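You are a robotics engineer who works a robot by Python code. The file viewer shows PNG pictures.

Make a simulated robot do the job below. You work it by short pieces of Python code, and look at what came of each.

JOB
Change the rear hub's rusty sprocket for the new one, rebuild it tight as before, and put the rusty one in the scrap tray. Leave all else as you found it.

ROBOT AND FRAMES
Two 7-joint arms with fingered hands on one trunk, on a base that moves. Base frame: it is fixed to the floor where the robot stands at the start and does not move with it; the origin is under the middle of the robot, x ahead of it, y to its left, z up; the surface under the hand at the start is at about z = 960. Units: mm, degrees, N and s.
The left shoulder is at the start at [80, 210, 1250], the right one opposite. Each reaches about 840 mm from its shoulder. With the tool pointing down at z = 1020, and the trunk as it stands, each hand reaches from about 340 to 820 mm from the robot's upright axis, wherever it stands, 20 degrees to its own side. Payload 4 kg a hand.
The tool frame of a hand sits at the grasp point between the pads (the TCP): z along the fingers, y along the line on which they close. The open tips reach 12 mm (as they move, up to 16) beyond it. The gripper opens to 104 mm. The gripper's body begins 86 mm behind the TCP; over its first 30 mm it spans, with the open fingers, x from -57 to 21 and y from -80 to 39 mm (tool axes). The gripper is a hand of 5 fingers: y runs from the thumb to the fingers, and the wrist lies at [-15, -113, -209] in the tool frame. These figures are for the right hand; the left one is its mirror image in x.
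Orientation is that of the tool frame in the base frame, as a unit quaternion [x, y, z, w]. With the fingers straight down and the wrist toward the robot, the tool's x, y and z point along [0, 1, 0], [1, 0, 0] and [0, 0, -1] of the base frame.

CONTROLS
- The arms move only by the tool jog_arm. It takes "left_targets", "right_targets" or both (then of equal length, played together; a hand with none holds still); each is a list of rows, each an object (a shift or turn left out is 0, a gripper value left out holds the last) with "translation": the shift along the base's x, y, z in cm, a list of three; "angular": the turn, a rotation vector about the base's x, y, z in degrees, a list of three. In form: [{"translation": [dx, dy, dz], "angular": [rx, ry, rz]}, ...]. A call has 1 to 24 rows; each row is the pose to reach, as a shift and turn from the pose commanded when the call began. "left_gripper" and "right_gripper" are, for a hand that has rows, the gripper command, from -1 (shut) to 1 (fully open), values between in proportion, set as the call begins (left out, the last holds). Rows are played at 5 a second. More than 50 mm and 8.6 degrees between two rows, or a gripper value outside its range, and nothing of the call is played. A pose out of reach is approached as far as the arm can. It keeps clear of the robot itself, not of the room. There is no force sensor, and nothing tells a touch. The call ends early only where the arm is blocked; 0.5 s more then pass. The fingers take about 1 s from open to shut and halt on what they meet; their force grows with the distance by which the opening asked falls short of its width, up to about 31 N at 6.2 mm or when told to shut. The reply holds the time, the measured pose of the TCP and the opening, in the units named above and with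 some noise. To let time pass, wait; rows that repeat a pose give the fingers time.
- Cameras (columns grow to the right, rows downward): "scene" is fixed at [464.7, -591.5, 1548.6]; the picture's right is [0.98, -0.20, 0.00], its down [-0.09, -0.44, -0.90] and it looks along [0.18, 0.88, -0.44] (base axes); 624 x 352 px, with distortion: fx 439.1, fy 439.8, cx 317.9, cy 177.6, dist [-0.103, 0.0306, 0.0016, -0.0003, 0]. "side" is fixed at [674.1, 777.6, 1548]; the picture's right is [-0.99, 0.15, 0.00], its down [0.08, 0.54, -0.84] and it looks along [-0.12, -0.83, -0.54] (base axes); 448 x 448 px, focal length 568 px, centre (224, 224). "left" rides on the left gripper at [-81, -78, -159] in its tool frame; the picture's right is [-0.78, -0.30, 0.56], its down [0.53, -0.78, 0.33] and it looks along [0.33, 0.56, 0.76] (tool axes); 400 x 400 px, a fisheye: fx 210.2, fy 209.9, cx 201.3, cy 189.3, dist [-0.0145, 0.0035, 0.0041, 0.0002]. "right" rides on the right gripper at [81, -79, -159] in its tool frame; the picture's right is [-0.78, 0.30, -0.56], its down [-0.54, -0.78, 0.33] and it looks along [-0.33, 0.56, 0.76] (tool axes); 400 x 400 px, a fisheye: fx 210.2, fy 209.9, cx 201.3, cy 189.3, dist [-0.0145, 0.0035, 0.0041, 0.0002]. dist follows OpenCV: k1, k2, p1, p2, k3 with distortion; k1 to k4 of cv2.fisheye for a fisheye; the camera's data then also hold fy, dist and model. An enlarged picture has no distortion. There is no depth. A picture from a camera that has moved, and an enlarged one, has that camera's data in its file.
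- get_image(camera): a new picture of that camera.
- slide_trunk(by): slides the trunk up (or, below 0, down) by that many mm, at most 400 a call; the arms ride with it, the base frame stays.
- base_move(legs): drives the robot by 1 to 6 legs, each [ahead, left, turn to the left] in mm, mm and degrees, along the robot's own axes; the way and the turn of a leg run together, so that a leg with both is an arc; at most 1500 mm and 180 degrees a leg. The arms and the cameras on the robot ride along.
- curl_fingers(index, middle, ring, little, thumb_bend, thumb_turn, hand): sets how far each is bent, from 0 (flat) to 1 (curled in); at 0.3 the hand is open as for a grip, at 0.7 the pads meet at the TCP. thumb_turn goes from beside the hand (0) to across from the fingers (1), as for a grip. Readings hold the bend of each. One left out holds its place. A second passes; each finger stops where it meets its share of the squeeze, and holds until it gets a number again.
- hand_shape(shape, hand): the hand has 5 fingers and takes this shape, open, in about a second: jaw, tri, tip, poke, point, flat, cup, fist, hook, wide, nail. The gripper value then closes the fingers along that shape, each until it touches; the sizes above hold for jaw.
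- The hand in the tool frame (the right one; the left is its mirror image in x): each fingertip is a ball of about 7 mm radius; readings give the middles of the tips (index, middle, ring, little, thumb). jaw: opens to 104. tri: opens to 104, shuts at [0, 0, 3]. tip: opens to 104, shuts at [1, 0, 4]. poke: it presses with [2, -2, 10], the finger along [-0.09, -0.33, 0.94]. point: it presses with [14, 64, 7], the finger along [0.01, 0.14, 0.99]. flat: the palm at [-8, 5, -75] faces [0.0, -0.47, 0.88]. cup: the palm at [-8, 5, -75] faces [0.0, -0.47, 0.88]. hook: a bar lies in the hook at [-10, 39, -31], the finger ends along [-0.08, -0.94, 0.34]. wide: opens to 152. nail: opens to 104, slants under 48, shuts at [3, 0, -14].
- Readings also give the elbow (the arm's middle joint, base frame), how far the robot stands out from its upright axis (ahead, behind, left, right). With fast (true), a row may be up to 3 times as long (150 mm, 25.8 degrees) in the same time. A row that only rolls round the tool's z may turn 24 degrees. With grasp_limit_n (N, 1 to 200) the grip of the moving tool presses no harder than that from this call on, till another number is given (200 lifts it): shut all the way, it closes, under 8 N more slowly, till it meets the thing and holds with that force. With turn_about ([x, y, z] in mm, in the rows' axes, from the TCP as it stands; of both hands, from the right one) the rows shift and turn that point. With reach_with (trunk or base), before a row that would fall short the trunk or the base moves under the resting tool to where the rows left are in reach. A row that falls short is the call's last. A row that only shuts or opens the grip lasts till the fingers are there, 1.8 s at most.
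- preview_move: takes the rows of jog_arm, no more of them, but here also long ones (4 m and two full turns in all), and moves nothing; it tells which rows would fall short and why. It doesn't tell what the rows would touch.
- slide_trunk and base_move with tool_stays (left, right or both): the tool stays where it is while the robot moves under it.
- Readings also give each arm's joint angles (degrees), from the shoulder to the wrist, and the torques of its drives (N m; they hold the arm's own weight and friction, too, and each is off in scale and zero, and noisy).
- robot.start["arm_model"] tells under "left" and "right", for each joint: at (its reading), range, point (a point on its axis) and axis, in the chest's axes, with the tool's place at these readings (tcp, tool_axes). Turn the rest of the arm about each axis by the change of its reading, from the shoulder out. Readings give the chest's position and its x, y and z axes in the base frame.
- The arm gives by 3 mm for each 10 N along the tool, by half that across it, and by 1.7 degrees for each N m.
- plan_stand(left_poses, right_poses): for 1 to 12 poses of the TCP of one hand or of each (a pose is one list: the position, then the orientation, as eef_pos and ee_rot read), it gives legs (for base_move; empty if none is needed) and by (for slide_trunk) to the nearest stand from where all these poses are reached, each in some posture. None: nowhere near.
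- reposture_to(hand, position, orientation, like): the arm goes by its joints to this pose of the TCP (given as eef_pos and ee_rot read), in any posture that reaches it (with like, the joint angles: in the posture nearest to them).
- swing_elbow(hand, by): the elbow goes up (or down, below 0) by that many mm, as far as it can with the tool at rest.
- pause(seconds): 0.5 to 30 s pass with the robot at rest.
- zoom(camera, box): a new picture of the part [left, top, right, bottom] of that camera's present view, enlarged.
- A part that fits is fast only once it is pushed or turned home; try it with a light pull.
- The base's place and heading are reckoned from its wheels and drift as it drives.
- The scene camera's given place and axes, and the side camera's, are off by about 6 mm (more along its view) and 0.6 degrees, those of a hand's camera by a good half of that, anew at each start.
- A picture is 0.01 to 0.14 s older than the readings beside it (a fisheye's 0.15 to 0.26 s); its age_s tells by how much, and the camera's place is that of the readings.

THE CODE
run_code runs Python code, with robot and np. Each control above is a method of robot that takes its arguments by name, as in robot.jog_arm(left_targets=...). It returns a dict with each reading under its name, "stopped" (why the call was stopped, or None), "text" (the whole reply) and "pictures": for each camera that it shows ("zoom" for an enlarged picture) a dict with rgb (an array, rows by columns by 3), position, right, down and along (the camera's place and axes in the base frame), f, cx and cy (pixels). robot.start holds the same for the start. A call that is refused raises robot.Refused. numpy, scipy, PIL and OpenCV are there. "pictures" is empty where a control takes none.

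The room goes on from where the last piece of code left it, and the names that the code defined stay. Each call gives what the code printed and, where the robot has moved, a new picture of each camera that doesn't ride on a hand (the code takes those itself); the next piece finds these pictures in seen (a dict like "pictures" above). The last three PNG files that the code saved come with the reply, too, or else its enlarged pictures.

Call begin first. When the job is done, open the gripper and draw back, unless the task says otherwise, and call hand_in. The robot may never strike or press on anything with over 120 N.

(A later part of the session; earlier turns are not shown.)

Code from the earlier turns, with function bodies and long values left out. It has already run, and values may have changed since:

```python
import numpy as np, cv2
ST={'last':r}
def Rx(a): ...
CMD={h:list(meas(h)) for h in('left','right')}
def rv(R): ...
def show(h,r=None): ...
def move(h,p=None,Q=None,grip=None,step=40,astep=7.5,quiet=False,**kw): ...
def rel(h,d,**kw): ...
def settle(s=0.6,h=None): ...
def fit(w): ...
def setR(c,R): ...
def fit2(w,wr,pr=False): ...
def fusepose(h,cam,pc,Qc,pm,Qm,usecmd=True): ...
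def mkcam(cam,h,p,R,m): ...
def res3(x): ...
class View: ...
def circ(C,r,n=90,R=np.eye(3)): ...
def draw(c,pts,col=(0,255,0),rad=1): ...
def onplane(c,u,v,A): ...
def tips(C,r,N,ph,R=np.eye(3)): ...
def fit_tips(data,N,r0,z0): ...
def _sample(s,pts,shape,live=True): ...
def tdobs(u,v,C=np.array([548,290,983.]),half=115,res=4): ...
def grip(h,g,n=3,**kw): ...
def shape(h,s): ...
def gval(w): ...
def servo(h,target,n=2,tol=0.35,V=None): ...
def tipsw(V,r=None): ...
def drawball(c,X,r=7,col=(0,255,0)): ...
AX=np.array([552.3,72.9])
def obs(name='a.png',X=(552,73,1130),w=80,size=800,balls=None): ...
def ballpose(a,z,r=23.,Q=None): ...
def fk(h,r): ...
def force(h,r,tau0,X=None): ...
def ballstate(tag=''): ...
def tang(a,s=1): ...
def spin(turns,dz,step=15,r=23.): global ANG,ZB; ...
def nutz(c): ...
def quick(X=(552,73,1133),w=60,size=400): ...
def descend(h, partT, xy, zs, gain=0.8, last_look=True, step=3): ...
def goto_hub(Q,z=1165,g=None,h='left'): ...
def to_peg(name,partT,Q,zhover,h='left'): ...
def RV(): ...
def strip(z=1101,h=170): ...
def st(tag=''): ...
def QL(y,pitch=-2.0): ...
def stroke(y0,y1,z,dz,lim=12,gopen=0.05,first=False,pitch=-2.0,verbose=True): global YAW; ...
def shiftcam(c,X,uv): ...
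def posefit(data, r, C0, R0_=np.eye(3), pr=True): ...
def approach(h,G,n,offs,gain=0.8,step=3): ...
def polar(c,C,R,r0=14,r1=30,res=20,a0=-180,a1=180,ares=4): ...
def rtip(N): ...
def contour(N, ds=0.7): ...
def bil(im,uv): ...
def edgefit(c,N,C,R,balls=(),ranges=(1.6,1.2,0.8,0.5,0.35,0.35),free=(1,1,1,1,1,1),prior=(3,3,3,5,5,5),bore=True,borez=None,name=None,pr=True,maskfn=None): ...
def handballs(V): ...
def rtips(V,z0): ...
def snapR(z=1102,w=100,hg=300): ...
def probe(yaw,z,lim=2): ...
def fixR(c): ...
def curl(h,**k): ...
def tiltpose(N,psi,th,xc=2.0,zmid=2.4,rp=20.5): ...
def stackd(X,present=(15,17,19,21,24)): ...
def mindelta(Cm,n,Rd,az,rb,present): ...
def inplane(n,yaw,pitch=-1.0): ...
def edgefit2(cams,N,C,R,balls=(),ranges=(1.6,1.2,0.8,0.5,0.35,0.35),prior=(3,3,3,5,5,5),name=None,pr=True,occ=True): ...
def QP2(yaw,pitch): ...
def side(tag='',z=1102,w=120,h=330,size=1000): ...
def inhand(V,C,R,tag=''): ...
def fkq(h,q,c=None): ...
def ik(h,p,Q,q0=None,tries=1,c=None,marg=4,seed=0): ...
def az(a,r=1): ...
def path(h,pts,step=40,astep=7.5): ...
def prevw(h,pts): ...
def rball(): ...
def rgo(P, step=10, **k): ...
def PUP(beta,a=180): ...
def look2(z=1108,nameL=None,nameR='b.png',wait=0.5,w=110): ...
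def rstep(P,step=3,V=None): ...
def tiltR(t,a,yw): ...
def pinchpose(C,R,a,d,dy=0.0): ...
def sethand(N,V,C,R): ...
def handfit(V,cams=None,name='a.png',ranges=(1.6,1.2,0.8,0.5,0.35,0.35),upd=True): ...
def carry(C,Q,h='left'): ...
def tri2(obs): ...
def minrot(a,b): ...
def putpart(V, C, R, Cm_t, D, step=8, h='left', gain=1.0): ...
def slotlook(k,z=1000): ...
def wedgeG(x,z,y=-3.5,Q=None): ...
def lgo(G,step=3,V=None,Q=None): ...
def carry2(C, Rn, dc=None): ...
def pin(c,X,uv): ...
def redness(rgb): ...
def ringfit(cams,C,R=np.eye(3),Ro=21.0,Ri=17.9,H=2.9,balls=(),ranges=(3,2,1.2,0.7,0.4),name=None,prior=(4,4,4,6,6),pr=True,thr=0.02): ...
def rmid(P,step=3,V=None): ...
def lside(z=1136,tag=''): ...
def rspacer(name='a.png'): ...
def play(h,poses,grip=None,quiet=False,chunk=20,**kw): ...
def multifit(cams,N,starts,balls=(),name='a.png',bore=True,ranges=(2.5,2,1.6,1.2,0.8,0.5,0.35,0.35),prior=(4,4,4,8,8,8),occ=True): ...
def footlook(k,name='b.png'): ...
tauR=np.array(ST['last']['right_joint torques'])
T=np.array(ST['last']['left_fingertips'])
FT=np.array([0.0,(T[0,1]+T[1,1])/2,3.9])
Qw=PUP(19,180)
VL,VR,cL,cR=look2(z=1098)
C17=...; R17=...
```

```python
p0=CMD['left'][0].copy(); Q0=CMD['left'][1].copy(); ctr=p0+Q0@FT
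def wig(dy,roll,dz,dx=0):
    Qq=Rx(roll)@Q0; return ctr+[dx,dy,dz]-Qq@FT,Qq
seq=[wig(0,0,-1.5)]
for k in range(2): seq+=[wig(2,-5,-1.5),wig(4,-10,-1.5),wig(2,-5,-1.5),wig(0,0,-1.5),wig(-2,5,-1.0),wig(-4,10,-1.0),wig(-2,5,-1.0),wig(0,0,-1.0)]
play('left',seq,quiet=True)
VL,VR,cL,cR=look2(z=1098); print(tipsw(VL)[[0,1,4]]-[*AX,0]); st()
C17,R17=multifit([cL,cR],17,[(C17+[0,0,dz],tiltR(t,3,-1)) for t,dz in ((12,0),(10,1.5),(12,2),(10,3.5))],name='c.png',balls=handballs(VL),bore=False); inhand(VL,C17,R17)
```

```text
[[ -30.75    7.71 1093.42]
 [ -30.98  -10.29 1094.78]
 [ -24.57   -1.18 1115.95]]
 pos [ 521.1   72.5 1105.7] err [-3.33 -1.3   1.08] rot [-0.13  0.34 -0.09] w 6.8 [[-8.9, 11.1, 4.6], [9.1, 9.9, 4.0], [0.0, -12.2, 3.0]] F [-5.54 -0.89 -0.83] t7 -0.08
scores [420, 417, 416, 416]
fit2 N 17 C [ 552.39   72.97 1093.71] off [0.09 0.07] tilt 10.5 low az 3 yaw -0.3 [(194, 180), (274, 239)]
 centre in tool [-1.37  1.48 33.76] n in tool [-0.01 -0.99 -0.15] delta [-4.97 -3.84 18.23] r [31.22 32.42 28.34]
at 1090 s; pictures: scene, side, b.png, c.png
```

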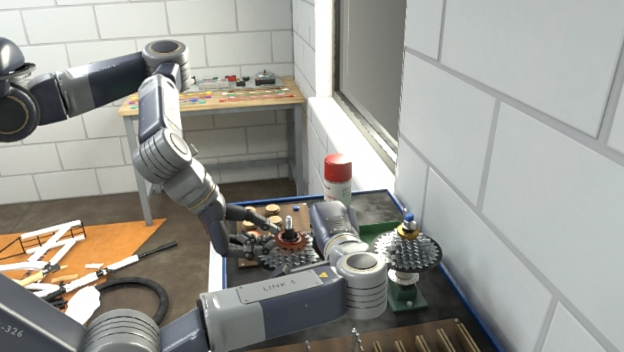

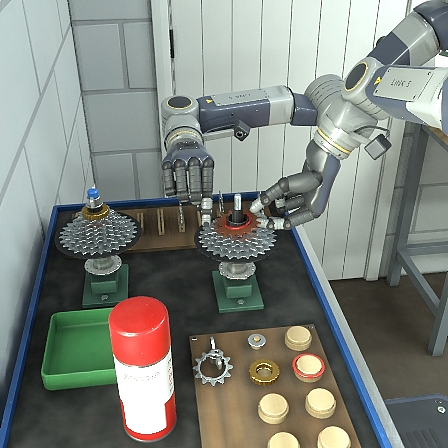

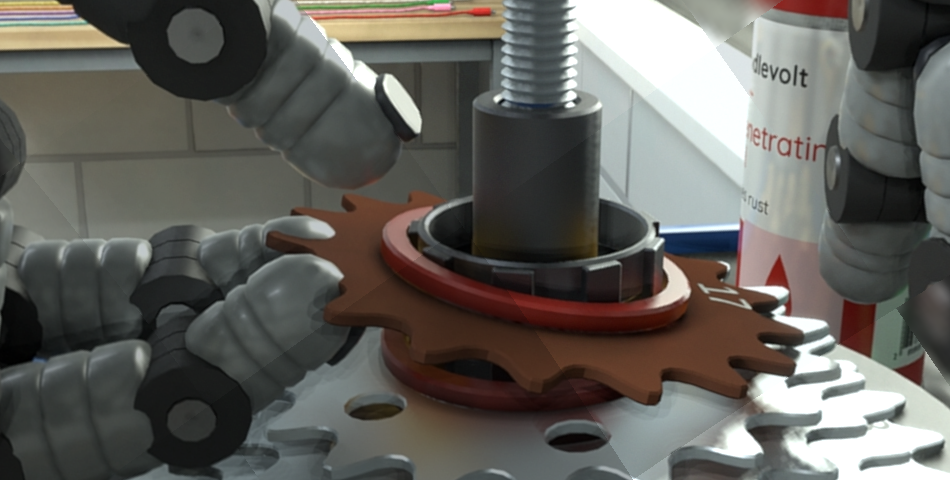

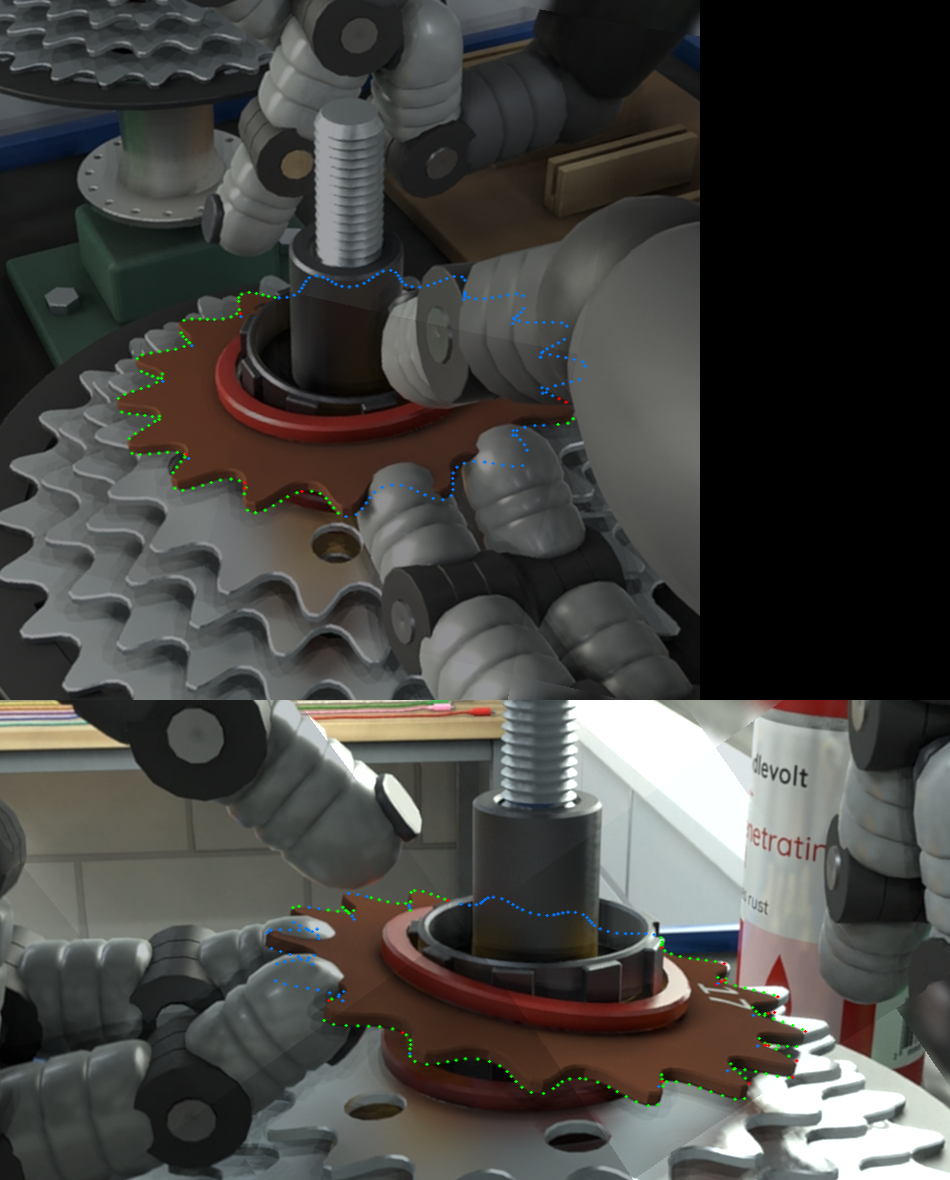

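```python
import inspect
VL,VR,cL,cR=look2(1095,'a.png','b.png')
show('left');show('right')
print(C17 if 'C17' in globals() else None, FT, ctr,p0)
print(tipsw(VL))
im=robot.get_image(camera='scene')
from PIL import Image
Image.fromarray(im['pictures']['scene']['rgb']).save('c.png')
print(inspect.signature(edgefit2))
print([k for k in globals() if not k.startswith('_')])
```

```text
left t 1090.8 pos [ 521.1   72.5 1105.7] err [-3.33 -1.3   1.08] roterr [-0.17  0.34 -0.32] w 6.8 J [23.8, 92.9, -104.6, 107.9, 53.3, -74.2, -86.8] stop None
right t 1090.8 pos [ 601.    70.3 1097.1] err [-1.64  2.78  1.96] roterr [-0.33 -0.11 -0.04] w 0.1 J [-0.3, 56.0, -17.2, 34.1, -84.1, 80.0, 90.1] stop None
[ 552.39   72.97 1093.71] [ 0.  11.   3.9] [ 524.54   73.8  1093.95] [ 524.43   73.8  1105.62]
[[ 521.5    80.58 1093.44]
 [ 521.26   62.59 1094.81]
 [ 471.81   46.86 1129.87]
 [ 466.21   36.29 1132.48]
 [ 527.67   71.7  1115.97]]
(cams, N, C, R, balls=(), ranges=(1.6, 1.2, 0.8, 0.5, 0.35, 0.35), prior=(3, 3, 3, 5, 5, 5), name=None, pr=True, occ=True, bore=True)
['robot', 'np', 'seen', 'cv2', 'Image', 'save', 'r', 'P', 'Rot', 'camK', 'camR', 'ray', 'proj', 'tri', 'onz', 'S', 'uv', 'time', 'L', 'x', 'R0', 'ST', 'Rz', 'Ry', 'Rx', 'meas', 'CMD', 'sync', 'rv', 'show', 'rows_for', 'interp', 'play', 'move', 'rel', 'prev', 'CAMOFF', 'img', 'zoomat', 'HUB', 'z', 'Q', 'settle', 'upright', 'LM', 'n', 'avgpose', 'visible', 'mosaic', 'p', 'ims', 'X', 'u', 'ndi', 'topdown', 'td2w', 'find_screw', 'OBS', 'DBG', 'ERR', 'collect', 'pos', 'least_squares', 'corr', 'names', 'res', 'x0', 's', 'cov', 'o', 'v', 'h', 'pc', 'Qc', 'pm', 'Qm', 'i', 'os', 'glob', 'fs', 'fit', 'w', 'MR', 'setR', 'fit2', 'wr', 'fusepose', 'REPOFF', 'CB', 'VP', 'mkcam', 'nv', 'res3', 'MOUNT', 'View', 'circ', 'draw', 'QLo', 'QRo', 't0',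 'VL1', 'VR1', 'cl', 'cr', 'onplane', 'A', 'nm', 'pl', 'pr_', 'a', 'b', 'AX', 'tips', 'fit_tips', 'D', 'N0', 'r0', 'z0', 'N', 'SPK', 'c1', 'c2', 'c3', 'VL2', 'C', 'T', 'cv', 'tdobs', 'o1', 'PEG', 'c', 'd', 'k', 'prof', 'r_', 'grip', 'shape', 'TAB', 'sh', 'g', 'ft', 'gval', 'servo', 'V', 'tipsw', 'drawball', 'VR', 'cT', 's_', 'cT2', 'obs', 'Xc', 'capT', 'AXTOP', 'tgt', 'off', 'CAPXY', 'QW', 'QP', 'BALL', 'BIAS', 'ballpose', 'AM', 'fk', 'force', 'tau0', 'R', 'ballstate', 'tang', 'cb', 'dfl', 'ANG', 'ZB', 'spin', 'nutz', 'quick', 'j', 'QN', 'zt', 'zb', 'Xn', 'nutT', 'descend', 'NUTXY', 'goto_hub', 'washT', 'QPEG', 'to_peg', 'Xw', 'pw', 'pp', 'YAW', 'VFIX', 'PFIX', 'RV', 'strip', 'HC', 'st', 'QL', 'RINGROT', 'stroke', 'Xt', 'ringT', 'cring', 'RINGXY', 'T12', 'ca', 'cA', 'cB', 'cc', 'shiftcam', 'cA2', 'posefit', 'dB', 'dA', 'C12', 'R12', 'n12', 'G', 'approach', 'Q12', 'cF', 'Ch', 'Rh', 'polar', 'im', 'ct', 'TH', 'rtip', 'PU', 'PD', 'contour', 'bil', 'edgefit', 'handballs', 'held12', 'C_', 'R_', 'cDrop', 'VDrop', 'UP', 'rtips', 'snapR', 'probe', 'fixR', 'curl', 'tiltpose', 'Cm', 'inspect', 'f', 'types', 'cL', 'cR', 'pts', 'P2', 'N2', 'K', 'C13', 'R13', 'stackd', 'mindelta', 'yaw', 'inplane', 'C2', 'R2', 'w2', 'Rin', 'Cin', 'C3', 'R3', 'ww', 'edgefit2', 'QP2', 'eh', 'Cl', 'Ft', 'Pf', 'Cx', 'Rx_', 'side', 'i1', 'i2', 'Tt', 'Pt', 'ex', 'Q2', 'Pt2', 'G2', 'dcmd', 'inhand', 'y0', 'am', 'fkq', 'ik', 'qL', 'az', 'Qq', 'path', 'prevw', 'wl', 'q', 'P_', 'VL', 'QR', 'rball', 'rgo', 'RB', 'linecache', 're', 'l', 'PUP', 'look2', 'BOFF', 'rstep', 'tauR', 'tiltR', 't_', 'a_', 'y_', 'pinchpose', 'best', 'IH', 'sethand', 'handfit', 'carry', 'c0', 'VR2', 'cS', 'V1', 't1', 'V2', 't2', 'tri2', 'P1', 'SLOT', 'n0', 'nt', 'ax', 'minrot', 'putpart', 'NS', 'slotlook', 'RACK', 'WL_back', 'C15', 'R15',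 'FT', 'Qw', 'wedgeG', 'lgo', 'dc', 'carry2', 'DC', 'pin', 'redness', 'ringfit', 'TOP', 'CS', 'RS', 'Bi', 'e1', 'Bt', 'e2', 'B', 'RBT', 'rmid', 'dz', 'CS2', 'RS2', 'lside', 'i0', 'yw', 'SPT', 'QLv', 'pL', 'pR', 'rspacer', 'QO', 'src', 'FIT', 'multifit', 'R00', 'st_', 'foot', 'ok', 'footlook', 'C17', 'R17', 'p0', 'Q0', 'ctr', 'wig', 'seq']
at 1091 s; pictures: scene, side, b.png, a.png, c.png
```

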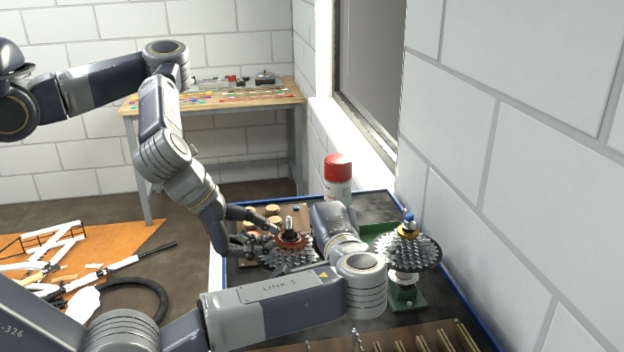

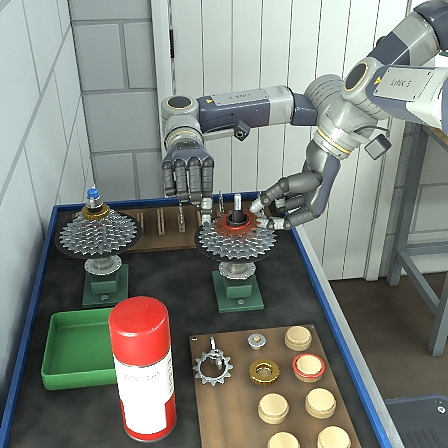

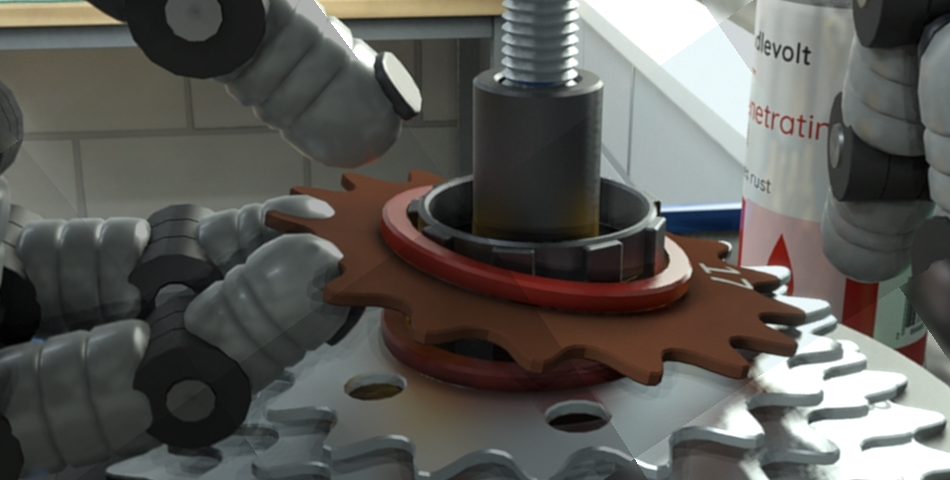

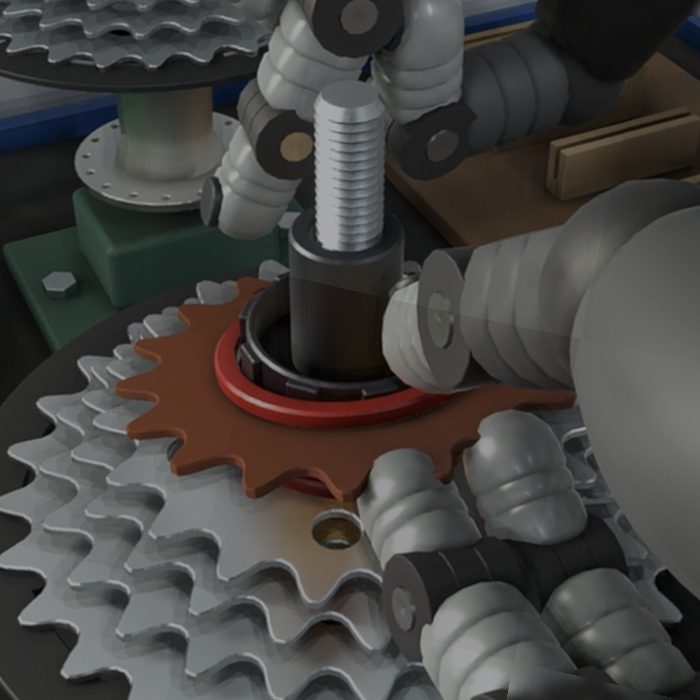

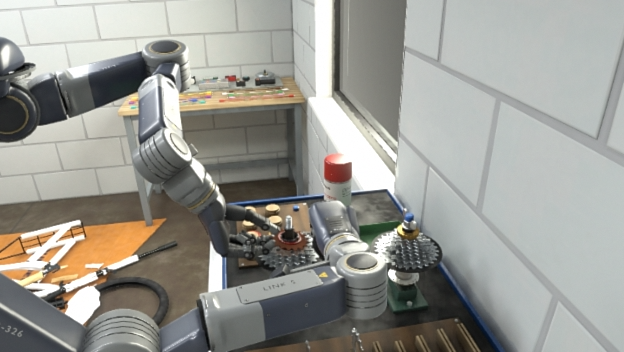

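```python
print(len(seq), np.round(rv(Q0@PUP(19,180).T),2), CMD['left'][0])
import linecache
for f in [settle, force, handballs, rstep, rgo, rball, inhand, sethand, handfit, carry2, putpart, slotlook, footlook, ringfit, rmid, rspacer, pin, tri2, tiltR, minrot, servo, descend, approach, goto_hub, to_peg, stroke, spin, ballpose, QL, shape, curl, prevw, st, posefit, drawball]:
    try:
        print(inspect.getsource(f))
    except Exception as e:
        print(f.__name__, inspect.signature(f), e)
```

```text
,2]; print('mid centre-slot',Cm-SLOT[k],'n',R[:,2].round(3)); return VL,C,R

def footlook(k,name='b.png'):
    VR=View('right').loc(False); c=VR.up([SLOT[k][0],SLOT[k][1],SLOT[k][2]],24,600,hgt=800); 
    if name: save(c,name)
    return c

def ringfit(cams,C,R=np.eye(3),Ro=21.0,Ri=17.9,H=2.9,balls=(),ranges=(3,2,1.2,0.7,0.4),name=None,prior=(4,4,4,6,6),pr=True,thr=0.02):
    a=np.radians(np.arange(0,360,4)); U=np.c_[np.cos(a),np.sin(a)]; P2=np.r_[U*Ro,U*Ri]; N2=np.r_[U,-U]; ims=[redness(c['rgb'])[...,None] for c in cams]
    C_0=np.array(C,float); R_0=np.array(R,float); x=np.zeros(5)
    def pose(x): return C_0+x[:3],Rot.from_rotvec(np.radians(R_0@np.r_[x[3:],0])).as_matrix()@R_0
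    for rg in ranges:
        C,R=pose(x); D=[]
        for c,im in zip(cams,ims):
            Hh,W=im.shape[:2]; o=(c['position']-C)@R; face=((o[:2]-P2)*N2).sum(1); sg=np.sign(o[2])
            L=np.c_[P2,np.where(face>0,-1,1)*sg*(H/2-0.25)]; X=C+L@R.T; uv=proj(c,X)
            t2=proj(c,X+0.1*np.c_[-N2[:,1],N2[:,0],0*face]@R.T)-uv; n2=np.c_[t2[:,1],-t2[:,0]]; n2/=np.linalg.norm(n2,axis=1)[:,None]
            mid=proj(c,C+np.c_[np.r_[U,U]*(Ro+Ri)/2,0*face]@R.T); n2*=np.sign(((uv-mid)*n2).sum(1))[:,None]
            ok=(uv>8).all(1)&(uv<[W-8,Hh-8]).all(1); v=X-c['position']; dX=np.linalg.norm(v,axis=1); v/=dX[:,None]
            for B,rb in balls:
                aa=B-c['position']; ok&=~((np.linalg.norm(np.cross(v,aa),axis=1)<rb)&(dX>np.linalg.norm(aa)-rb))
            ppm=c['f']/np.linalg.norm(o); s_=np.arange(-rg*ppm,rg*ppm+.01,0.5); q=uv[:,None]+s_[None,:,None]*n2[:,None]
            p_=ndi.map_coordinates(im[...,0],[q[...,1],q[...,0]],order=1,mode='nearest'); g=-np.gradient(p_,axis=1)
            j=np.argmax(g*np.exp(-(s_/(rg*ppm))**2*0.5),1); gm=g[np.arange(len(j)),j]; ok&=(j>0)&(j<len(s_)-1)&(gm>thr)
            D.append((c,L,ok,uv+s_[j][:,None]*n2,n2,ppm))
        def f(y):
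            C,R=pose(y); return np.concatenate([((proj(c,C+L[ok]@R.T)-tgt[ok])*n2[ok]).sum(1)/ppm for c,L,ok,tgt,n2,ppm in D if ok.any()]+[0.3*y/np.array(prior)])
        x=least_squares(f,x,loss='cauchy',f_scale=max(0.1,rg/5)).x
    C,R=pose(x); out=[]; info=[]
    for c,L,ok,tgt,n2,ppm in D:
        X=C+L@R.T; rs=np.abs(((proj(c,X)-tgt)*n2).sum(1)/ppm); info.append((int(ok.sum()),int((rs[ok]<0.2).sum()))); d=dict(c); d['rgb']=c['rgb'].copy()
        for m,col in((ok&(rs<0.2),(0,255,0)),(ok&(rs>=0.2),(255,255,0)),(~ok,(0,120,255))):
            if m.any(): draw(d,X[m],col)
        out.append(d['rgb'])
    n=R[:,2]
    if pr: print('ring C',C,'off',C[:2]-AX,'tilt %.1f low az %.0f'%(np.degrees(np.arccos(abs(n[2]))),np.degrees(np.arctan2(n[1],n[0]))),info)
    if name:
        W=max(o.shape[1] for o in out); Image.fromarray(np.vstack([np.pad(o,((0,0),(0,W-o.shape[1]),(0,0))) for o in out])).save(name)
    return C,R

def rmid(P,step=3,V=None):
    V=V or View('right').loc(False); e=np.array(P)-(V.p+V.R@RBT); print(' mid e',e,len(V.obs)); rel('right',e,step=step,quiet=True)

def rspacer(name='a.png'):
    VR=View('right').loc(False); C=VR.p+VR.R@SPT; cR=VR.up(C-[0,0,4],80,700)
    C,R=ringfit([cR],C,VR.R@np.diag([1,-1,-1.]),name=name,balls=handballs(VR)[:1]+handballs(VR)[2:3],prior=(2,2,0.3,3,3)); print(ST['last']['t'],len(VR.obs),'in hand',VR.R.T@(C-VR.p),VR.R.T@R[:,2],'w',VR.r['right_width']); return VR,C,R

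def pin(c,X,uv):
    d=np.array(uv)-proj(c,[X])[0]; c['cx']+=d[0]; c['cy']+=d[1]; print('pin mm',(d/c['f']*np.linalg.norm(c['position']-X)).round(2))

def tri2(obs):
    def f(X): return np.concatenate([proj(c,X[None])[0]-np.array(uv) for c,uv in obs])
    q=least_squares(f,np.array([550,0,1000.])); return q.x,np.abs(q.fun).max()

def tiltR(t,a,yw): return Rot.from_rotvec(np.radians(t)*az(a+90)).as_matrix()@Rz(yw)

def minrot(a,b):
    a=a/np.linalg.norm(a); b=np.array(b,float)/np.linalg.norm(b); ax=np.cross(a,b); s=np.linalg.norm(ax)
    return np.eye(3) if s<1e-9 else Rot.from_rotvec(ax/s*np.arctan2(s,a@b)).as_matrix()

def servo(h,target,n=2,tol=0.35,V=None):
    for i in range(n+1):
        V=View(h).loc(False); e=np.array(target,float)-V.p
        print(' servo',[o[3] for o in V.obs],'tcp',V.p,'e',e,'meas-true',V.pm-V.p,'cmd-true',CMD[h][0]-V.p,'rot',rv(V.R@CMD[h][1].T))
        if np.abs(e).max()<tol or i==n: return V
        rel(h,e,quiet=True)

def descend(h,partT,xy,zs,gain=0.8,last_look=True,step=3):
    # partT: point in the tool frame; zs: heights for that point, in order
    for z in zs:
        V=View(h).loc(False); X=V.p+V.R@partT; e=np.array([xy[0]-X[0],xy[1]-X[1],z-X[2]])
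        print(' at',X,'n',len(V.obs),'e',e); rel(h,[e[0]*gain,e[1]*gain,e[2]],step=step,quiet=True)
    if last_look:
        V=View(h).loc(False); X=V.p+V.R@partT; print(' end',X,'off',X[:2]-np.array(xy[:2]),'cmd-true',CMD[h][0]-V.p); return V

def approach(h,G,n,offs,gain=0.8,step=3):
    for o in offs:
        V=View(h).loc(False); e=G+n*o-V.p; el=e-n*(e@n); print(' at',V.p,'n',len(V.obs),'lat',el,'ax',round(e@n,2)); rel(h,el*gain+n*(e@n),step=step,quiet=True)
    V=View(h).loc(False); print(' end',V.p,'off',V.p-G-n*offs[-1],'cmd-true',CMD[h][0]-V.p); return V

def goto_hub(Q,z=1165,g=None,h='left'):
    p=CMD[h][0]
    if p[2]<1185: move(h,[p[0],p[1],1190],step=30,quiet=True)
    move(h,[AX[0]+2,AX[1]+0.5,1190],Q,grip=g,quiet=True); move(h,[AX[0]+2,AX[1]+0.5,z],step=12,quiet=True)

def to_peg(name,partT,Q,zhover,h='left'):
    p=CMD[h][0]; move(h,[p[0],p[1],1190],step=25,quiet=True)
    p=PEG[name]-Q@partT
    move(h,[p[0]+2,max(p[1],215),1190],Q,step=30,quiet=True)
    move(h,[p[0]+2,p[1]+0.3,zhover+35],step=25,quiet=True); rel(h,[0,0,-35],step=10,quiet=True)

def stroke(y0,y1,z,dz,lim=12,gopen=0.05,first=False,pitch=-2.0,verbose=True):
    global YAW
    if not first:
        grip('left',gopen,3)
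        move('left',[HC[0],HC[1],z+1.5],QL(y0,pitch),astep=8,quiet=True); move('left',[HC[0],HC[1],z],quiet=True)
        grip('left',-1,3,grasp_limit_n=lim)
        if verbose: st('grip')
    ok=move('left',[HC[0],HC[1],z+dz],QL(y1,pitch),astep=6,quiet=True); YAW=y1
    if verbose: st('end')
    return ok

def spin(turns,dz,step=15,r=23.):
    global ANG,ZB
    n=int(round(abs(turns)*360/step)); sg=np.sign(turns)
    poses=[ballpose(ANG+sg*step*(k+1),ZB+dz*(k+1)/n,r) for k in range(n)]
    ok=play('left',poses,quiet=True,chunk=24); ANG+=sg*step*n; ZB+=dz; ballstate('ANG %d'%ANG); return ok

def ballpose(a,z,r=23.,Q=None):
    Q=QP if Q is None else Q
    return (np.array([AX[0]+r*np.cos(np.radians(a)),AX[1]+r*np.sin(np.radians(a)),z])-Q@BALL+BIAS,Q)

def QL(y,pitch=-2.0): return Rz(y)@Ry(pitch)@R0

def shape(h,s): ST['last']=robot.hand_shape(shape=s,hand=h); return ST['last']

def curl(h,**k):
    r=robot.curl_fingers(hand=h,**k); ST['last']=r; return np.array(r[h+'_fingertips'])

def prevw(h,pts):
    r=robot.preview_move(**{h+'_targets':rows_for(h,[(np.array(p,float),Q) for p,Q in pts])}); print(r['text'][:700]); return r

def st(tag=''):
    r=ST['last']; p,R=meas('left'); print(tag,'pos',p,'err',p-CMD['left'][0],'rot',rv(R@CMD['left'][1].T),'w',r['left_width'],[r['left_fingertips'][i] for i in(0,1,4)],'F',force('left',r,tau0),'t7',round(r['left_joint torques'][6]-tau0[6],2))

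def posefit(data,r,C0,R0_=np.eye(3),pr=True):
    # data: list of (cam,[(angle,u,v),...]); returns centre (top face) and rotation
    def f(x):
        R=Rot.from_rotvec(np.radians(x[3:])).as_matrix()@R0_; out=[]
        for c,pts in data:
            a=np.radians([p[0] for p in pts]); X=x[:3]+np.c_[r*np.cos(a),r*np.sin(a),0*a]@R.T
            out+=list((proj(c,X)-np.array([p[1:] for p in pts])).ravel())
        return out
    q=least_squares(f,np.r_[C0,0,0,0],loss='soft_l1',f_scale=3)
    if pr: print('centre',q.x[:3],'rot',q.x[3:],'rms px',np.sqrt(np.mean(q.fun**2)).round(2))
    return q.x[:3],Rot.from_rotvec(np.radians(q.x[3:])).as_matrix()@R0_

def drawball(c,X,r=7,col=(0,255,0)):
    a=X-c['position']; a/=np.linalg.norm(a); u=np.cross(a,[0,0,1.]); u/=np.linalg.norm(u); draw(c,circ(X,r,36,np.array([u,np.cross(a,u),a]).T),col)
at 1091 s; pictures: none, as the robot has not moved
```

```python
print(len(seq), np.round(rv(Q0@PUP(19,180).T),2), CMD['left'][0])
```

```text
17 [-0. -0. -0.] [ 524.43   73.8  1104.62]
at 1091 s; pictures: none, as the robot has not moved
```

```python
def dowig(cycles=3,lift=1.5,dy=4,roll=10,sgn=1,pitch=None):
    global p0,Q0,ctr
    p0,Q0=CMD['left'][0].copy(),CMD['left'][1].copy(); ctr=p0+Q0@FT
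    seq=[]; n=cycles*8
    for k in range(1,n+1):
        s=np.sin(2*np.pi*k/8); seq.append(wig(dy*s,sgn*roll*s,lift*k/n))
    seq.append(seq[-1])
    play('left',seq,quiet=True,chunk=24)
def fit17(name='a.png'):
    global C17,R17,VL,VR,cL,cR
    VL,VR,cL,cR=look2(C17[2],None,'b.png')
    C17,R17=edgefit2([cL,cR],17,C17,R17,balls=handballs(VL),ranges=(2,1.6,1.2,0.8,0.5,0.35,0.35),name=name,bore=False)
    inhand(VL,C17,R17); print(tipsw(VL)[[0,1,4]])
for s in seq[:9]: print((s[0]+s[1]@FT-ctr).round(1), rv(s[1]@Q0.T).round(1))
dowig(3,1.5); fit17()
```

```text
[ 0.   0.  -1.5] [0. 0. 0.]
[ 0.   2.  -1.5] [-5. -0.  0.]
[ 0.   4.  -1.5] [-10.   0.  -0.]
[ 0.   2.  -1.5] [-5. -0.  0.]
[ 0.   0.  -1.5] [0. 0. 0.]
[ 0. -2. -1.] [ 5. -0. -0.]
[ 0. -4. -1.] [10.  0. -0.]
[ 0. -2. -1.] [ 5. -0. -0.]
[ 0.  0. -1.] [0. 0. 0.]
fit2 N 17 C [ 552.72   73.4  1093.9 ] off [0.42 0.5 ] tilt 11.1 low az -3 yaw -1.4 [(130, 76), (164, 103)]
 centre in tool [-0.66  3.21 32.9 ] n in tool [ 0.01 -0.99 -0.14] delta [-3.03 -1.96 19.45] r [29.51 33.02 27.45]
[[ 524.01   81.05 1095.62]
 [ 521.17   63.74 1097.06]
 [ 529.35   72.7  1117.39]]
at 1097 s; pictures: scene, side, b.png, a.png
```

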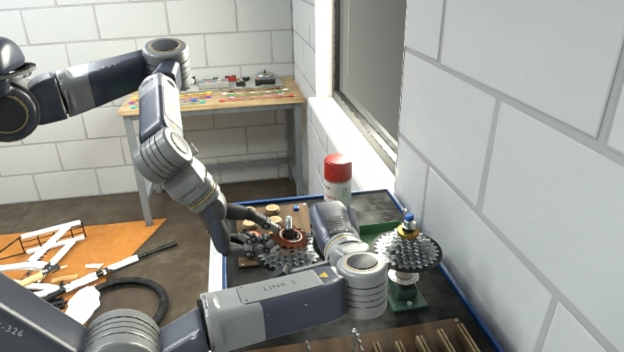

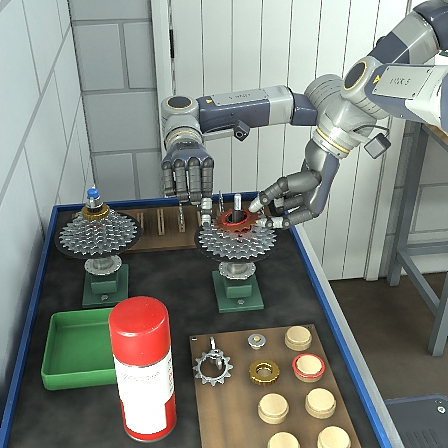

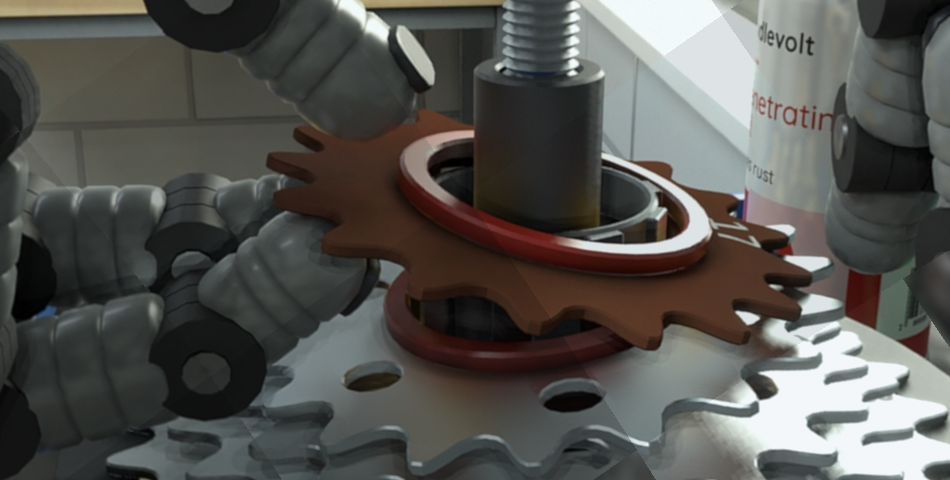

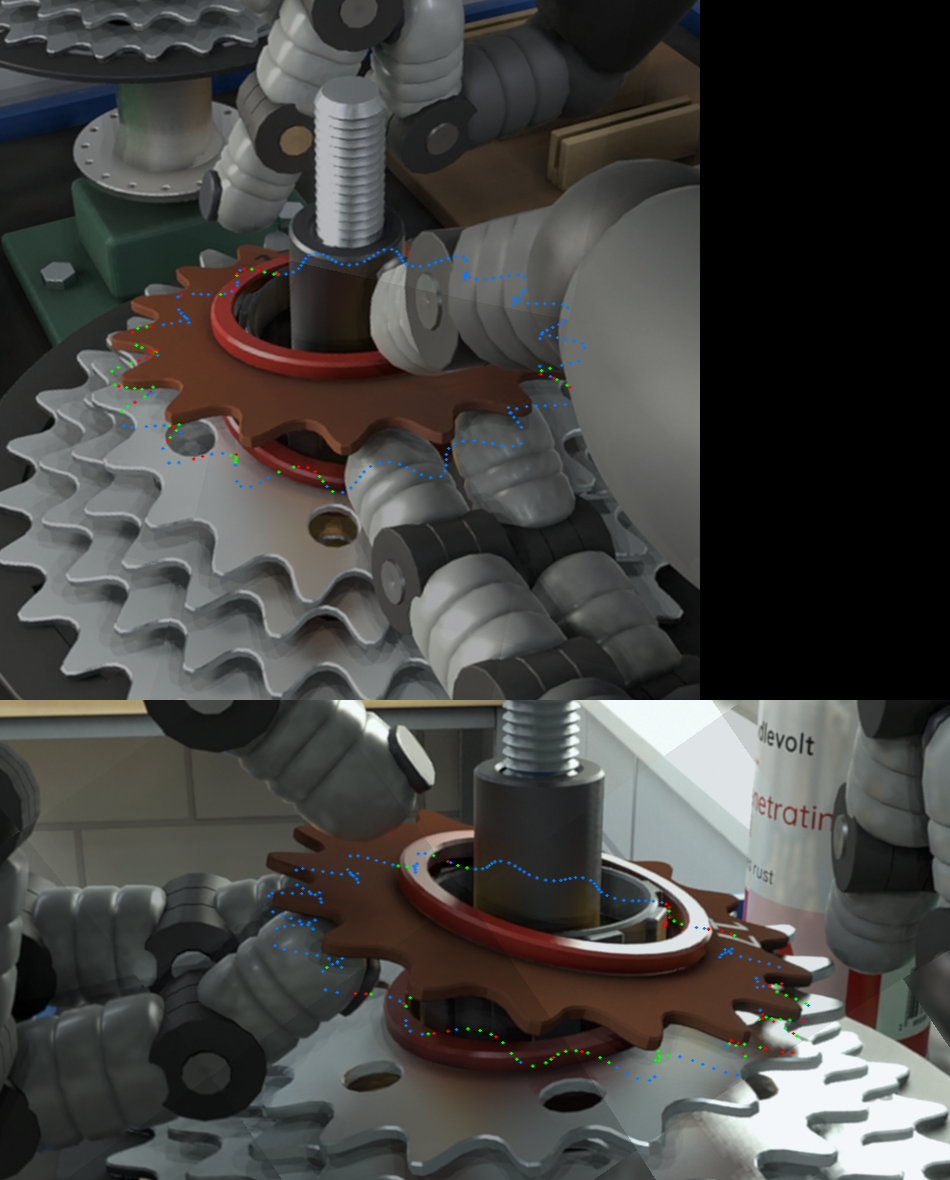

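```python
starts=[(np.array([AX[0]+dx,AX[1],z]),tiltR(t,0,yw)) for dx in(0.5,2.5) for z in (1098,1100) for t in (14,17) for yw in (-2,)]
C17,R17=multifit([cL,cR],17,starts,balls=handballs(VL),bore=False)
inhand(VL,C17,R17)
CS,RS=ringfit([cL,cR],C17+R17[:,2]*1.45,R17,balls=handballs(VL))
print((CS-C17)@R17)
```

```text
scores [441, 440, 440, 439, 438, 431, 272, 226]
fit2 N 17 C [ 552.75   72.84 1099.41] off [ 0.45 -0.06] tilt 12.0 low az -15 yaw -0.9 [(217, 174), (308, 266)]
 centre in tool [-0.13 -2.01 31.11] n in tool [ 0.06 -0.99 -0.13] delta [-9.02 -7.24 13.79] r [28.46 31.93 26.53]
ring C [ 554.58   71.96 1100.59] off [ 2.28 -0.94] tilt 11.3 low az -10 [(75, 59), (60, 51)]
[ 1.57 -0.78  1.56]
at 1097 s; pictures: a.png
```

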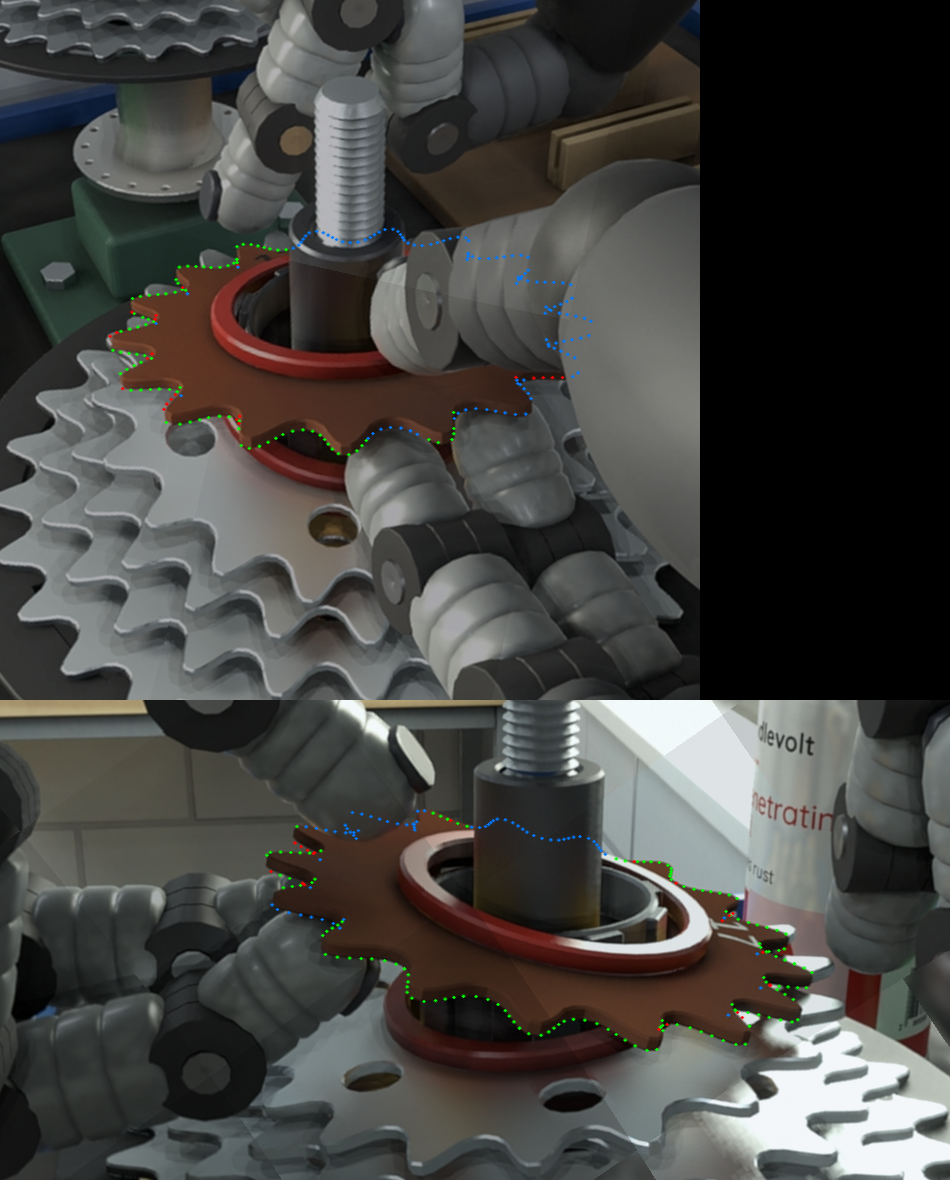

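```python
p0,Q0=CMD['left'][0].copy(),CMD['left'][1].copy(); ctr=p0+Q0@FT
Qq=PUP(13,180)
move('left',ctr+[0,0,1.5]-Qq@FT,Qq,step=2,astep=2,quiet=True)
fit17()
```

```text
fit2 N 17 C [ 552.71   72.84 1099.59] off [ 0.41 -0.06] tilt 12.9 low az -11 yaw -0.2 [(216, 199), (310, 273)]
 centre in tool [-0.97  2.63 33.85] n in tool [ 0.05 -1.   -0.01] delta [-7.62 -8.42 15.05] r [29.66 31.06 30.76]
[[ 522.86   80.44 1097.92]
 [ 522.02   62.84 1096.55]
 [ 525.81   72.15 1120.17]]
at 1098 s; pictures: scene, side, b.png, a.png
```

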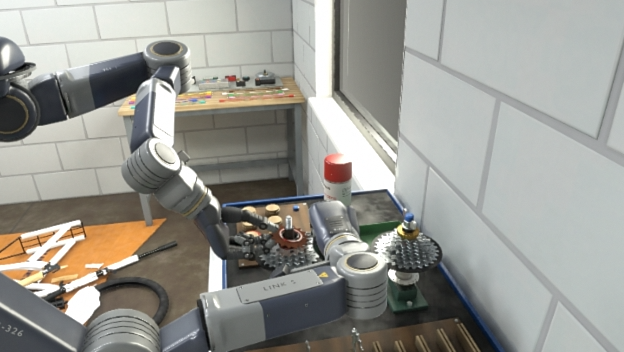

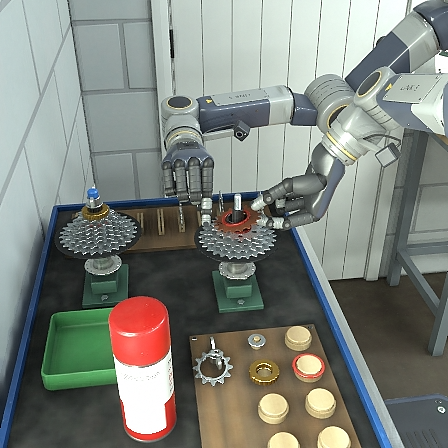

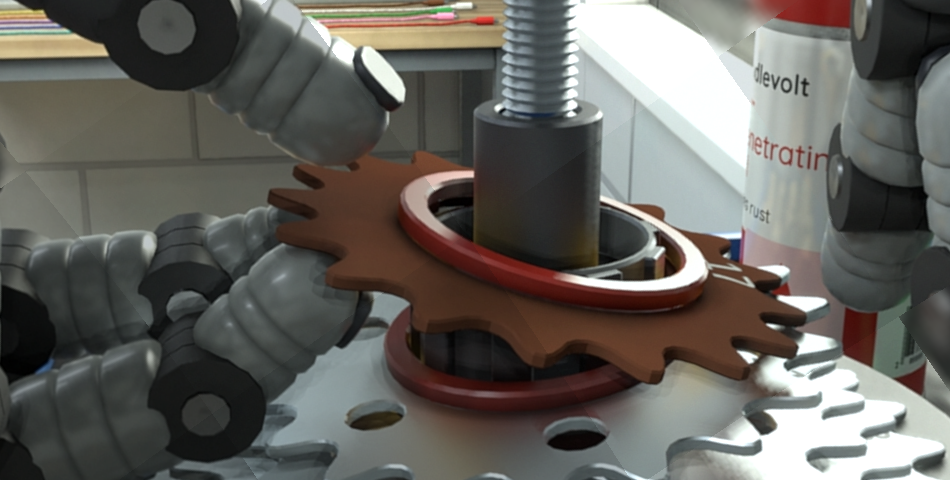

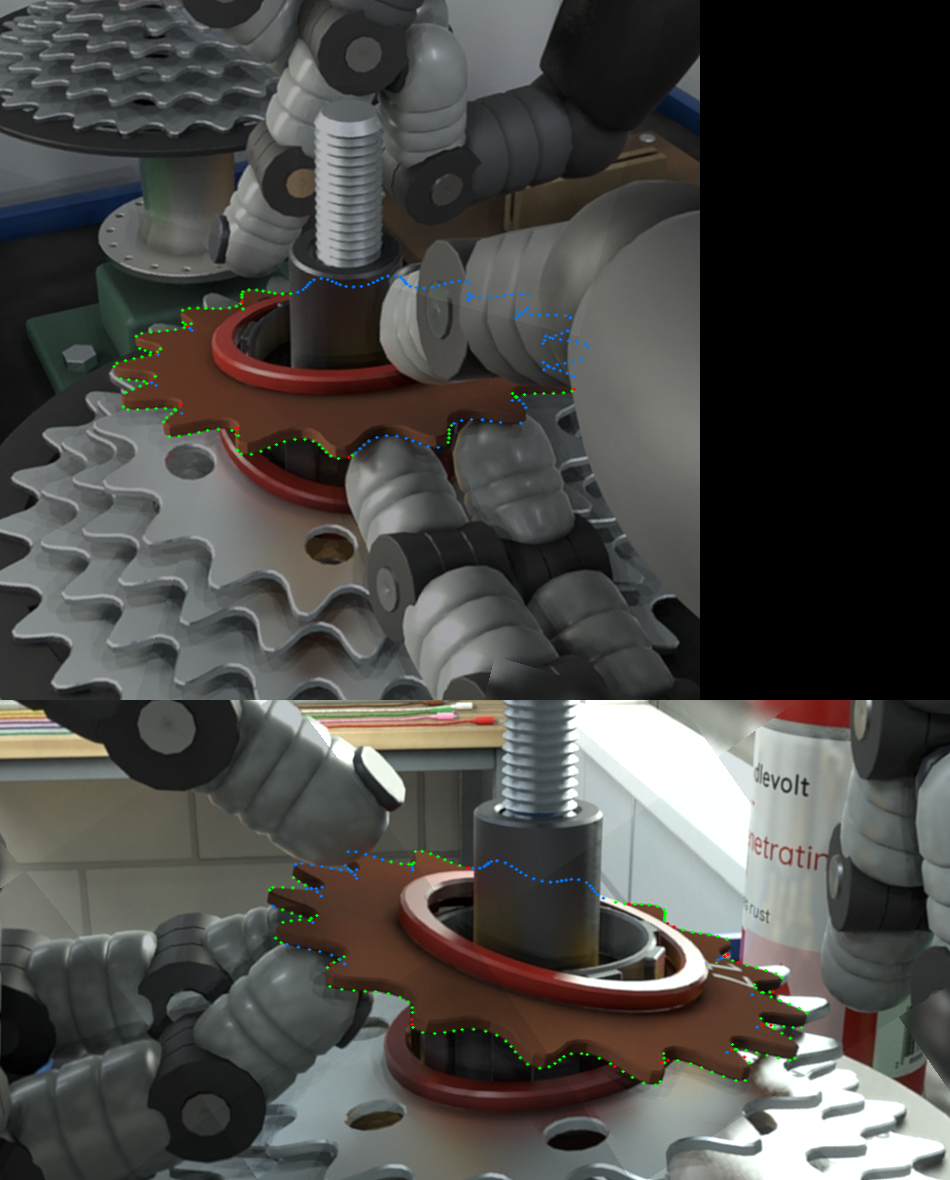

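```python
print(grip('left',-1,n=4,grasp_limit_n=10))
fit17()
```

```text
(0.0, array([[-10.3,   4.3,   3.3],
       [  9. ,   5.6,   3.2],
       [ 25.3,  -6.8, -62. ],
       [ 35.6,  -8. , -67.9],
       [ -0.1,  -6.7,   3.1]]))
fit2 N 17 C [ 552.75   71.77 1100.04] off [ 0.45 -1.13] tilt 17.1 low az -15 yaw -1.2 [(115, 61), (241, 143)]
 centre in tool [ 0.12  2.08 33.04] n in tool [ 0.08 -1.    0.06] delta [-4.82 -4.66  6.88] r [31.22 30.99 30.44]
[[ 523.06   82.37 1103.72]
 [ 522.6    63.07 1102.53]
 [ 525.31   72.2  1114.51]]
at 1100 s; pictures: scene, side, b.png, a.png
```

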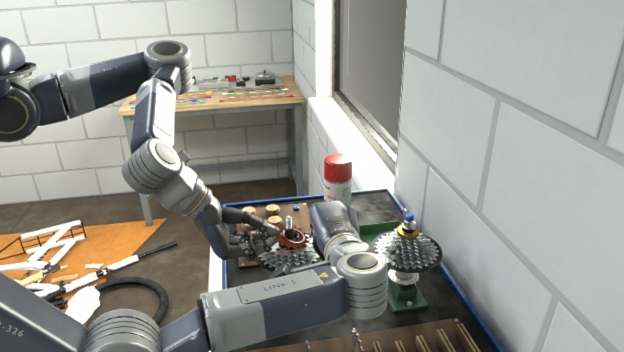

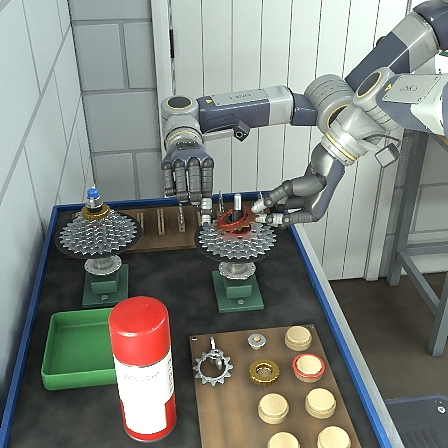

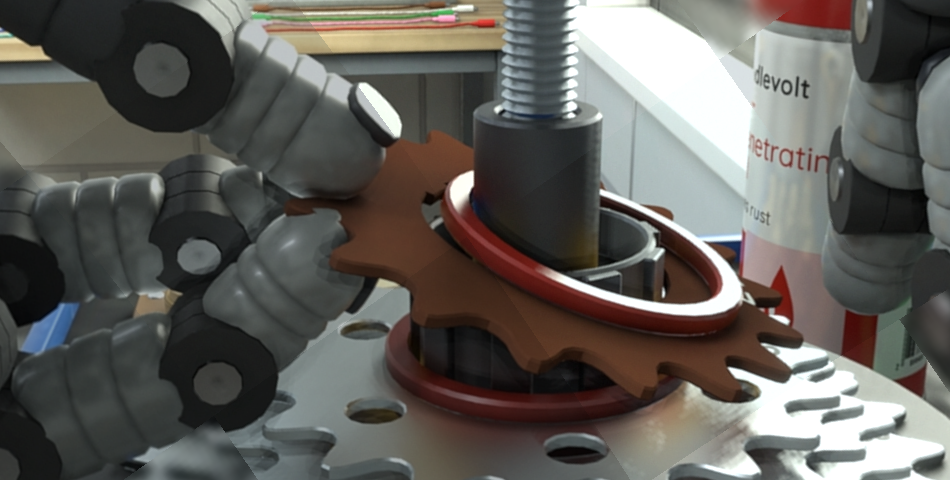

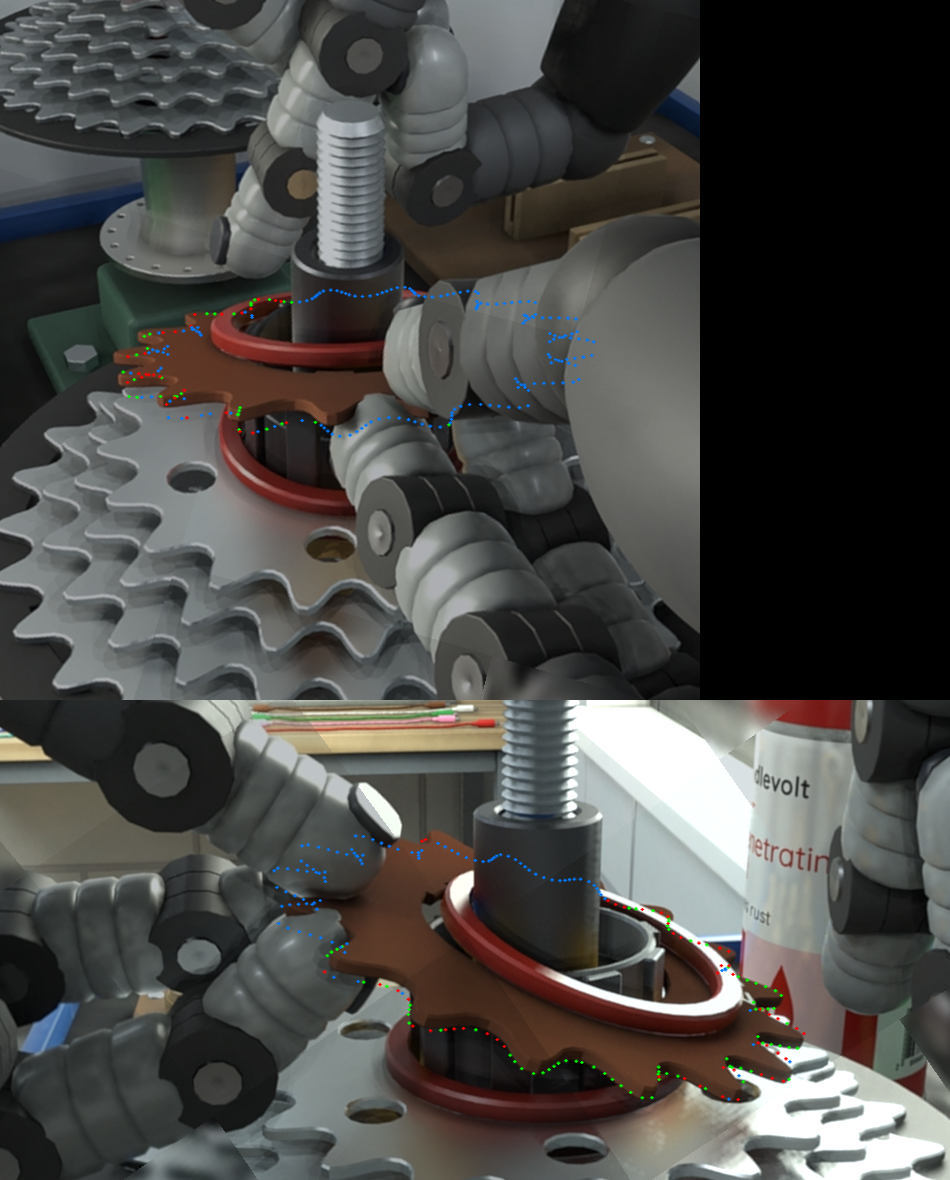

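```python
starts=[(np.array([AX[0]+dx,AX[1],z]),tiltR(t,a,-1)) for dx in(0.5,) for z in (1099.5,1101.5) for t in (17,20,23) for a in (-15,-28)]
C17,R17=multifit([cL,cR],17,starts,balls=handballs(VL),bore=False)
inhand(VL,C17,R17)
CS,RS=ringfit([cL,cR],C17+R17@[7,-1,1.8],R17,balls=handballs(VL),name='c.png')
print((CS-C17)@R17)
```

```text
scores [366, 365, 365, 364, 364, 363, 363, 363, 363, 362, 229, 221]
fit2 N 17 C [ 553.28   72.45 1100.48] off [ 0.98 -0.45] tilt 18.5 low az -18 yaw -1.7 [(170, 152), (269, 215)]
 centre in tool [-0.59  1.53 33.44] n in tool [ 0.1  -0.99  0.08] delta [-6.13 -5.45  5.81] r [31.19 31.52 30.9 ]
ring C [ 559.52   70.63 1100.01] off [ 7.22 -2.27] tilt 18.4 low az -18 [(70, 55), (75, 69)]
[ 6.11 -1.58  1.62]
at 1100 s; pictures: a.png, c.png
```

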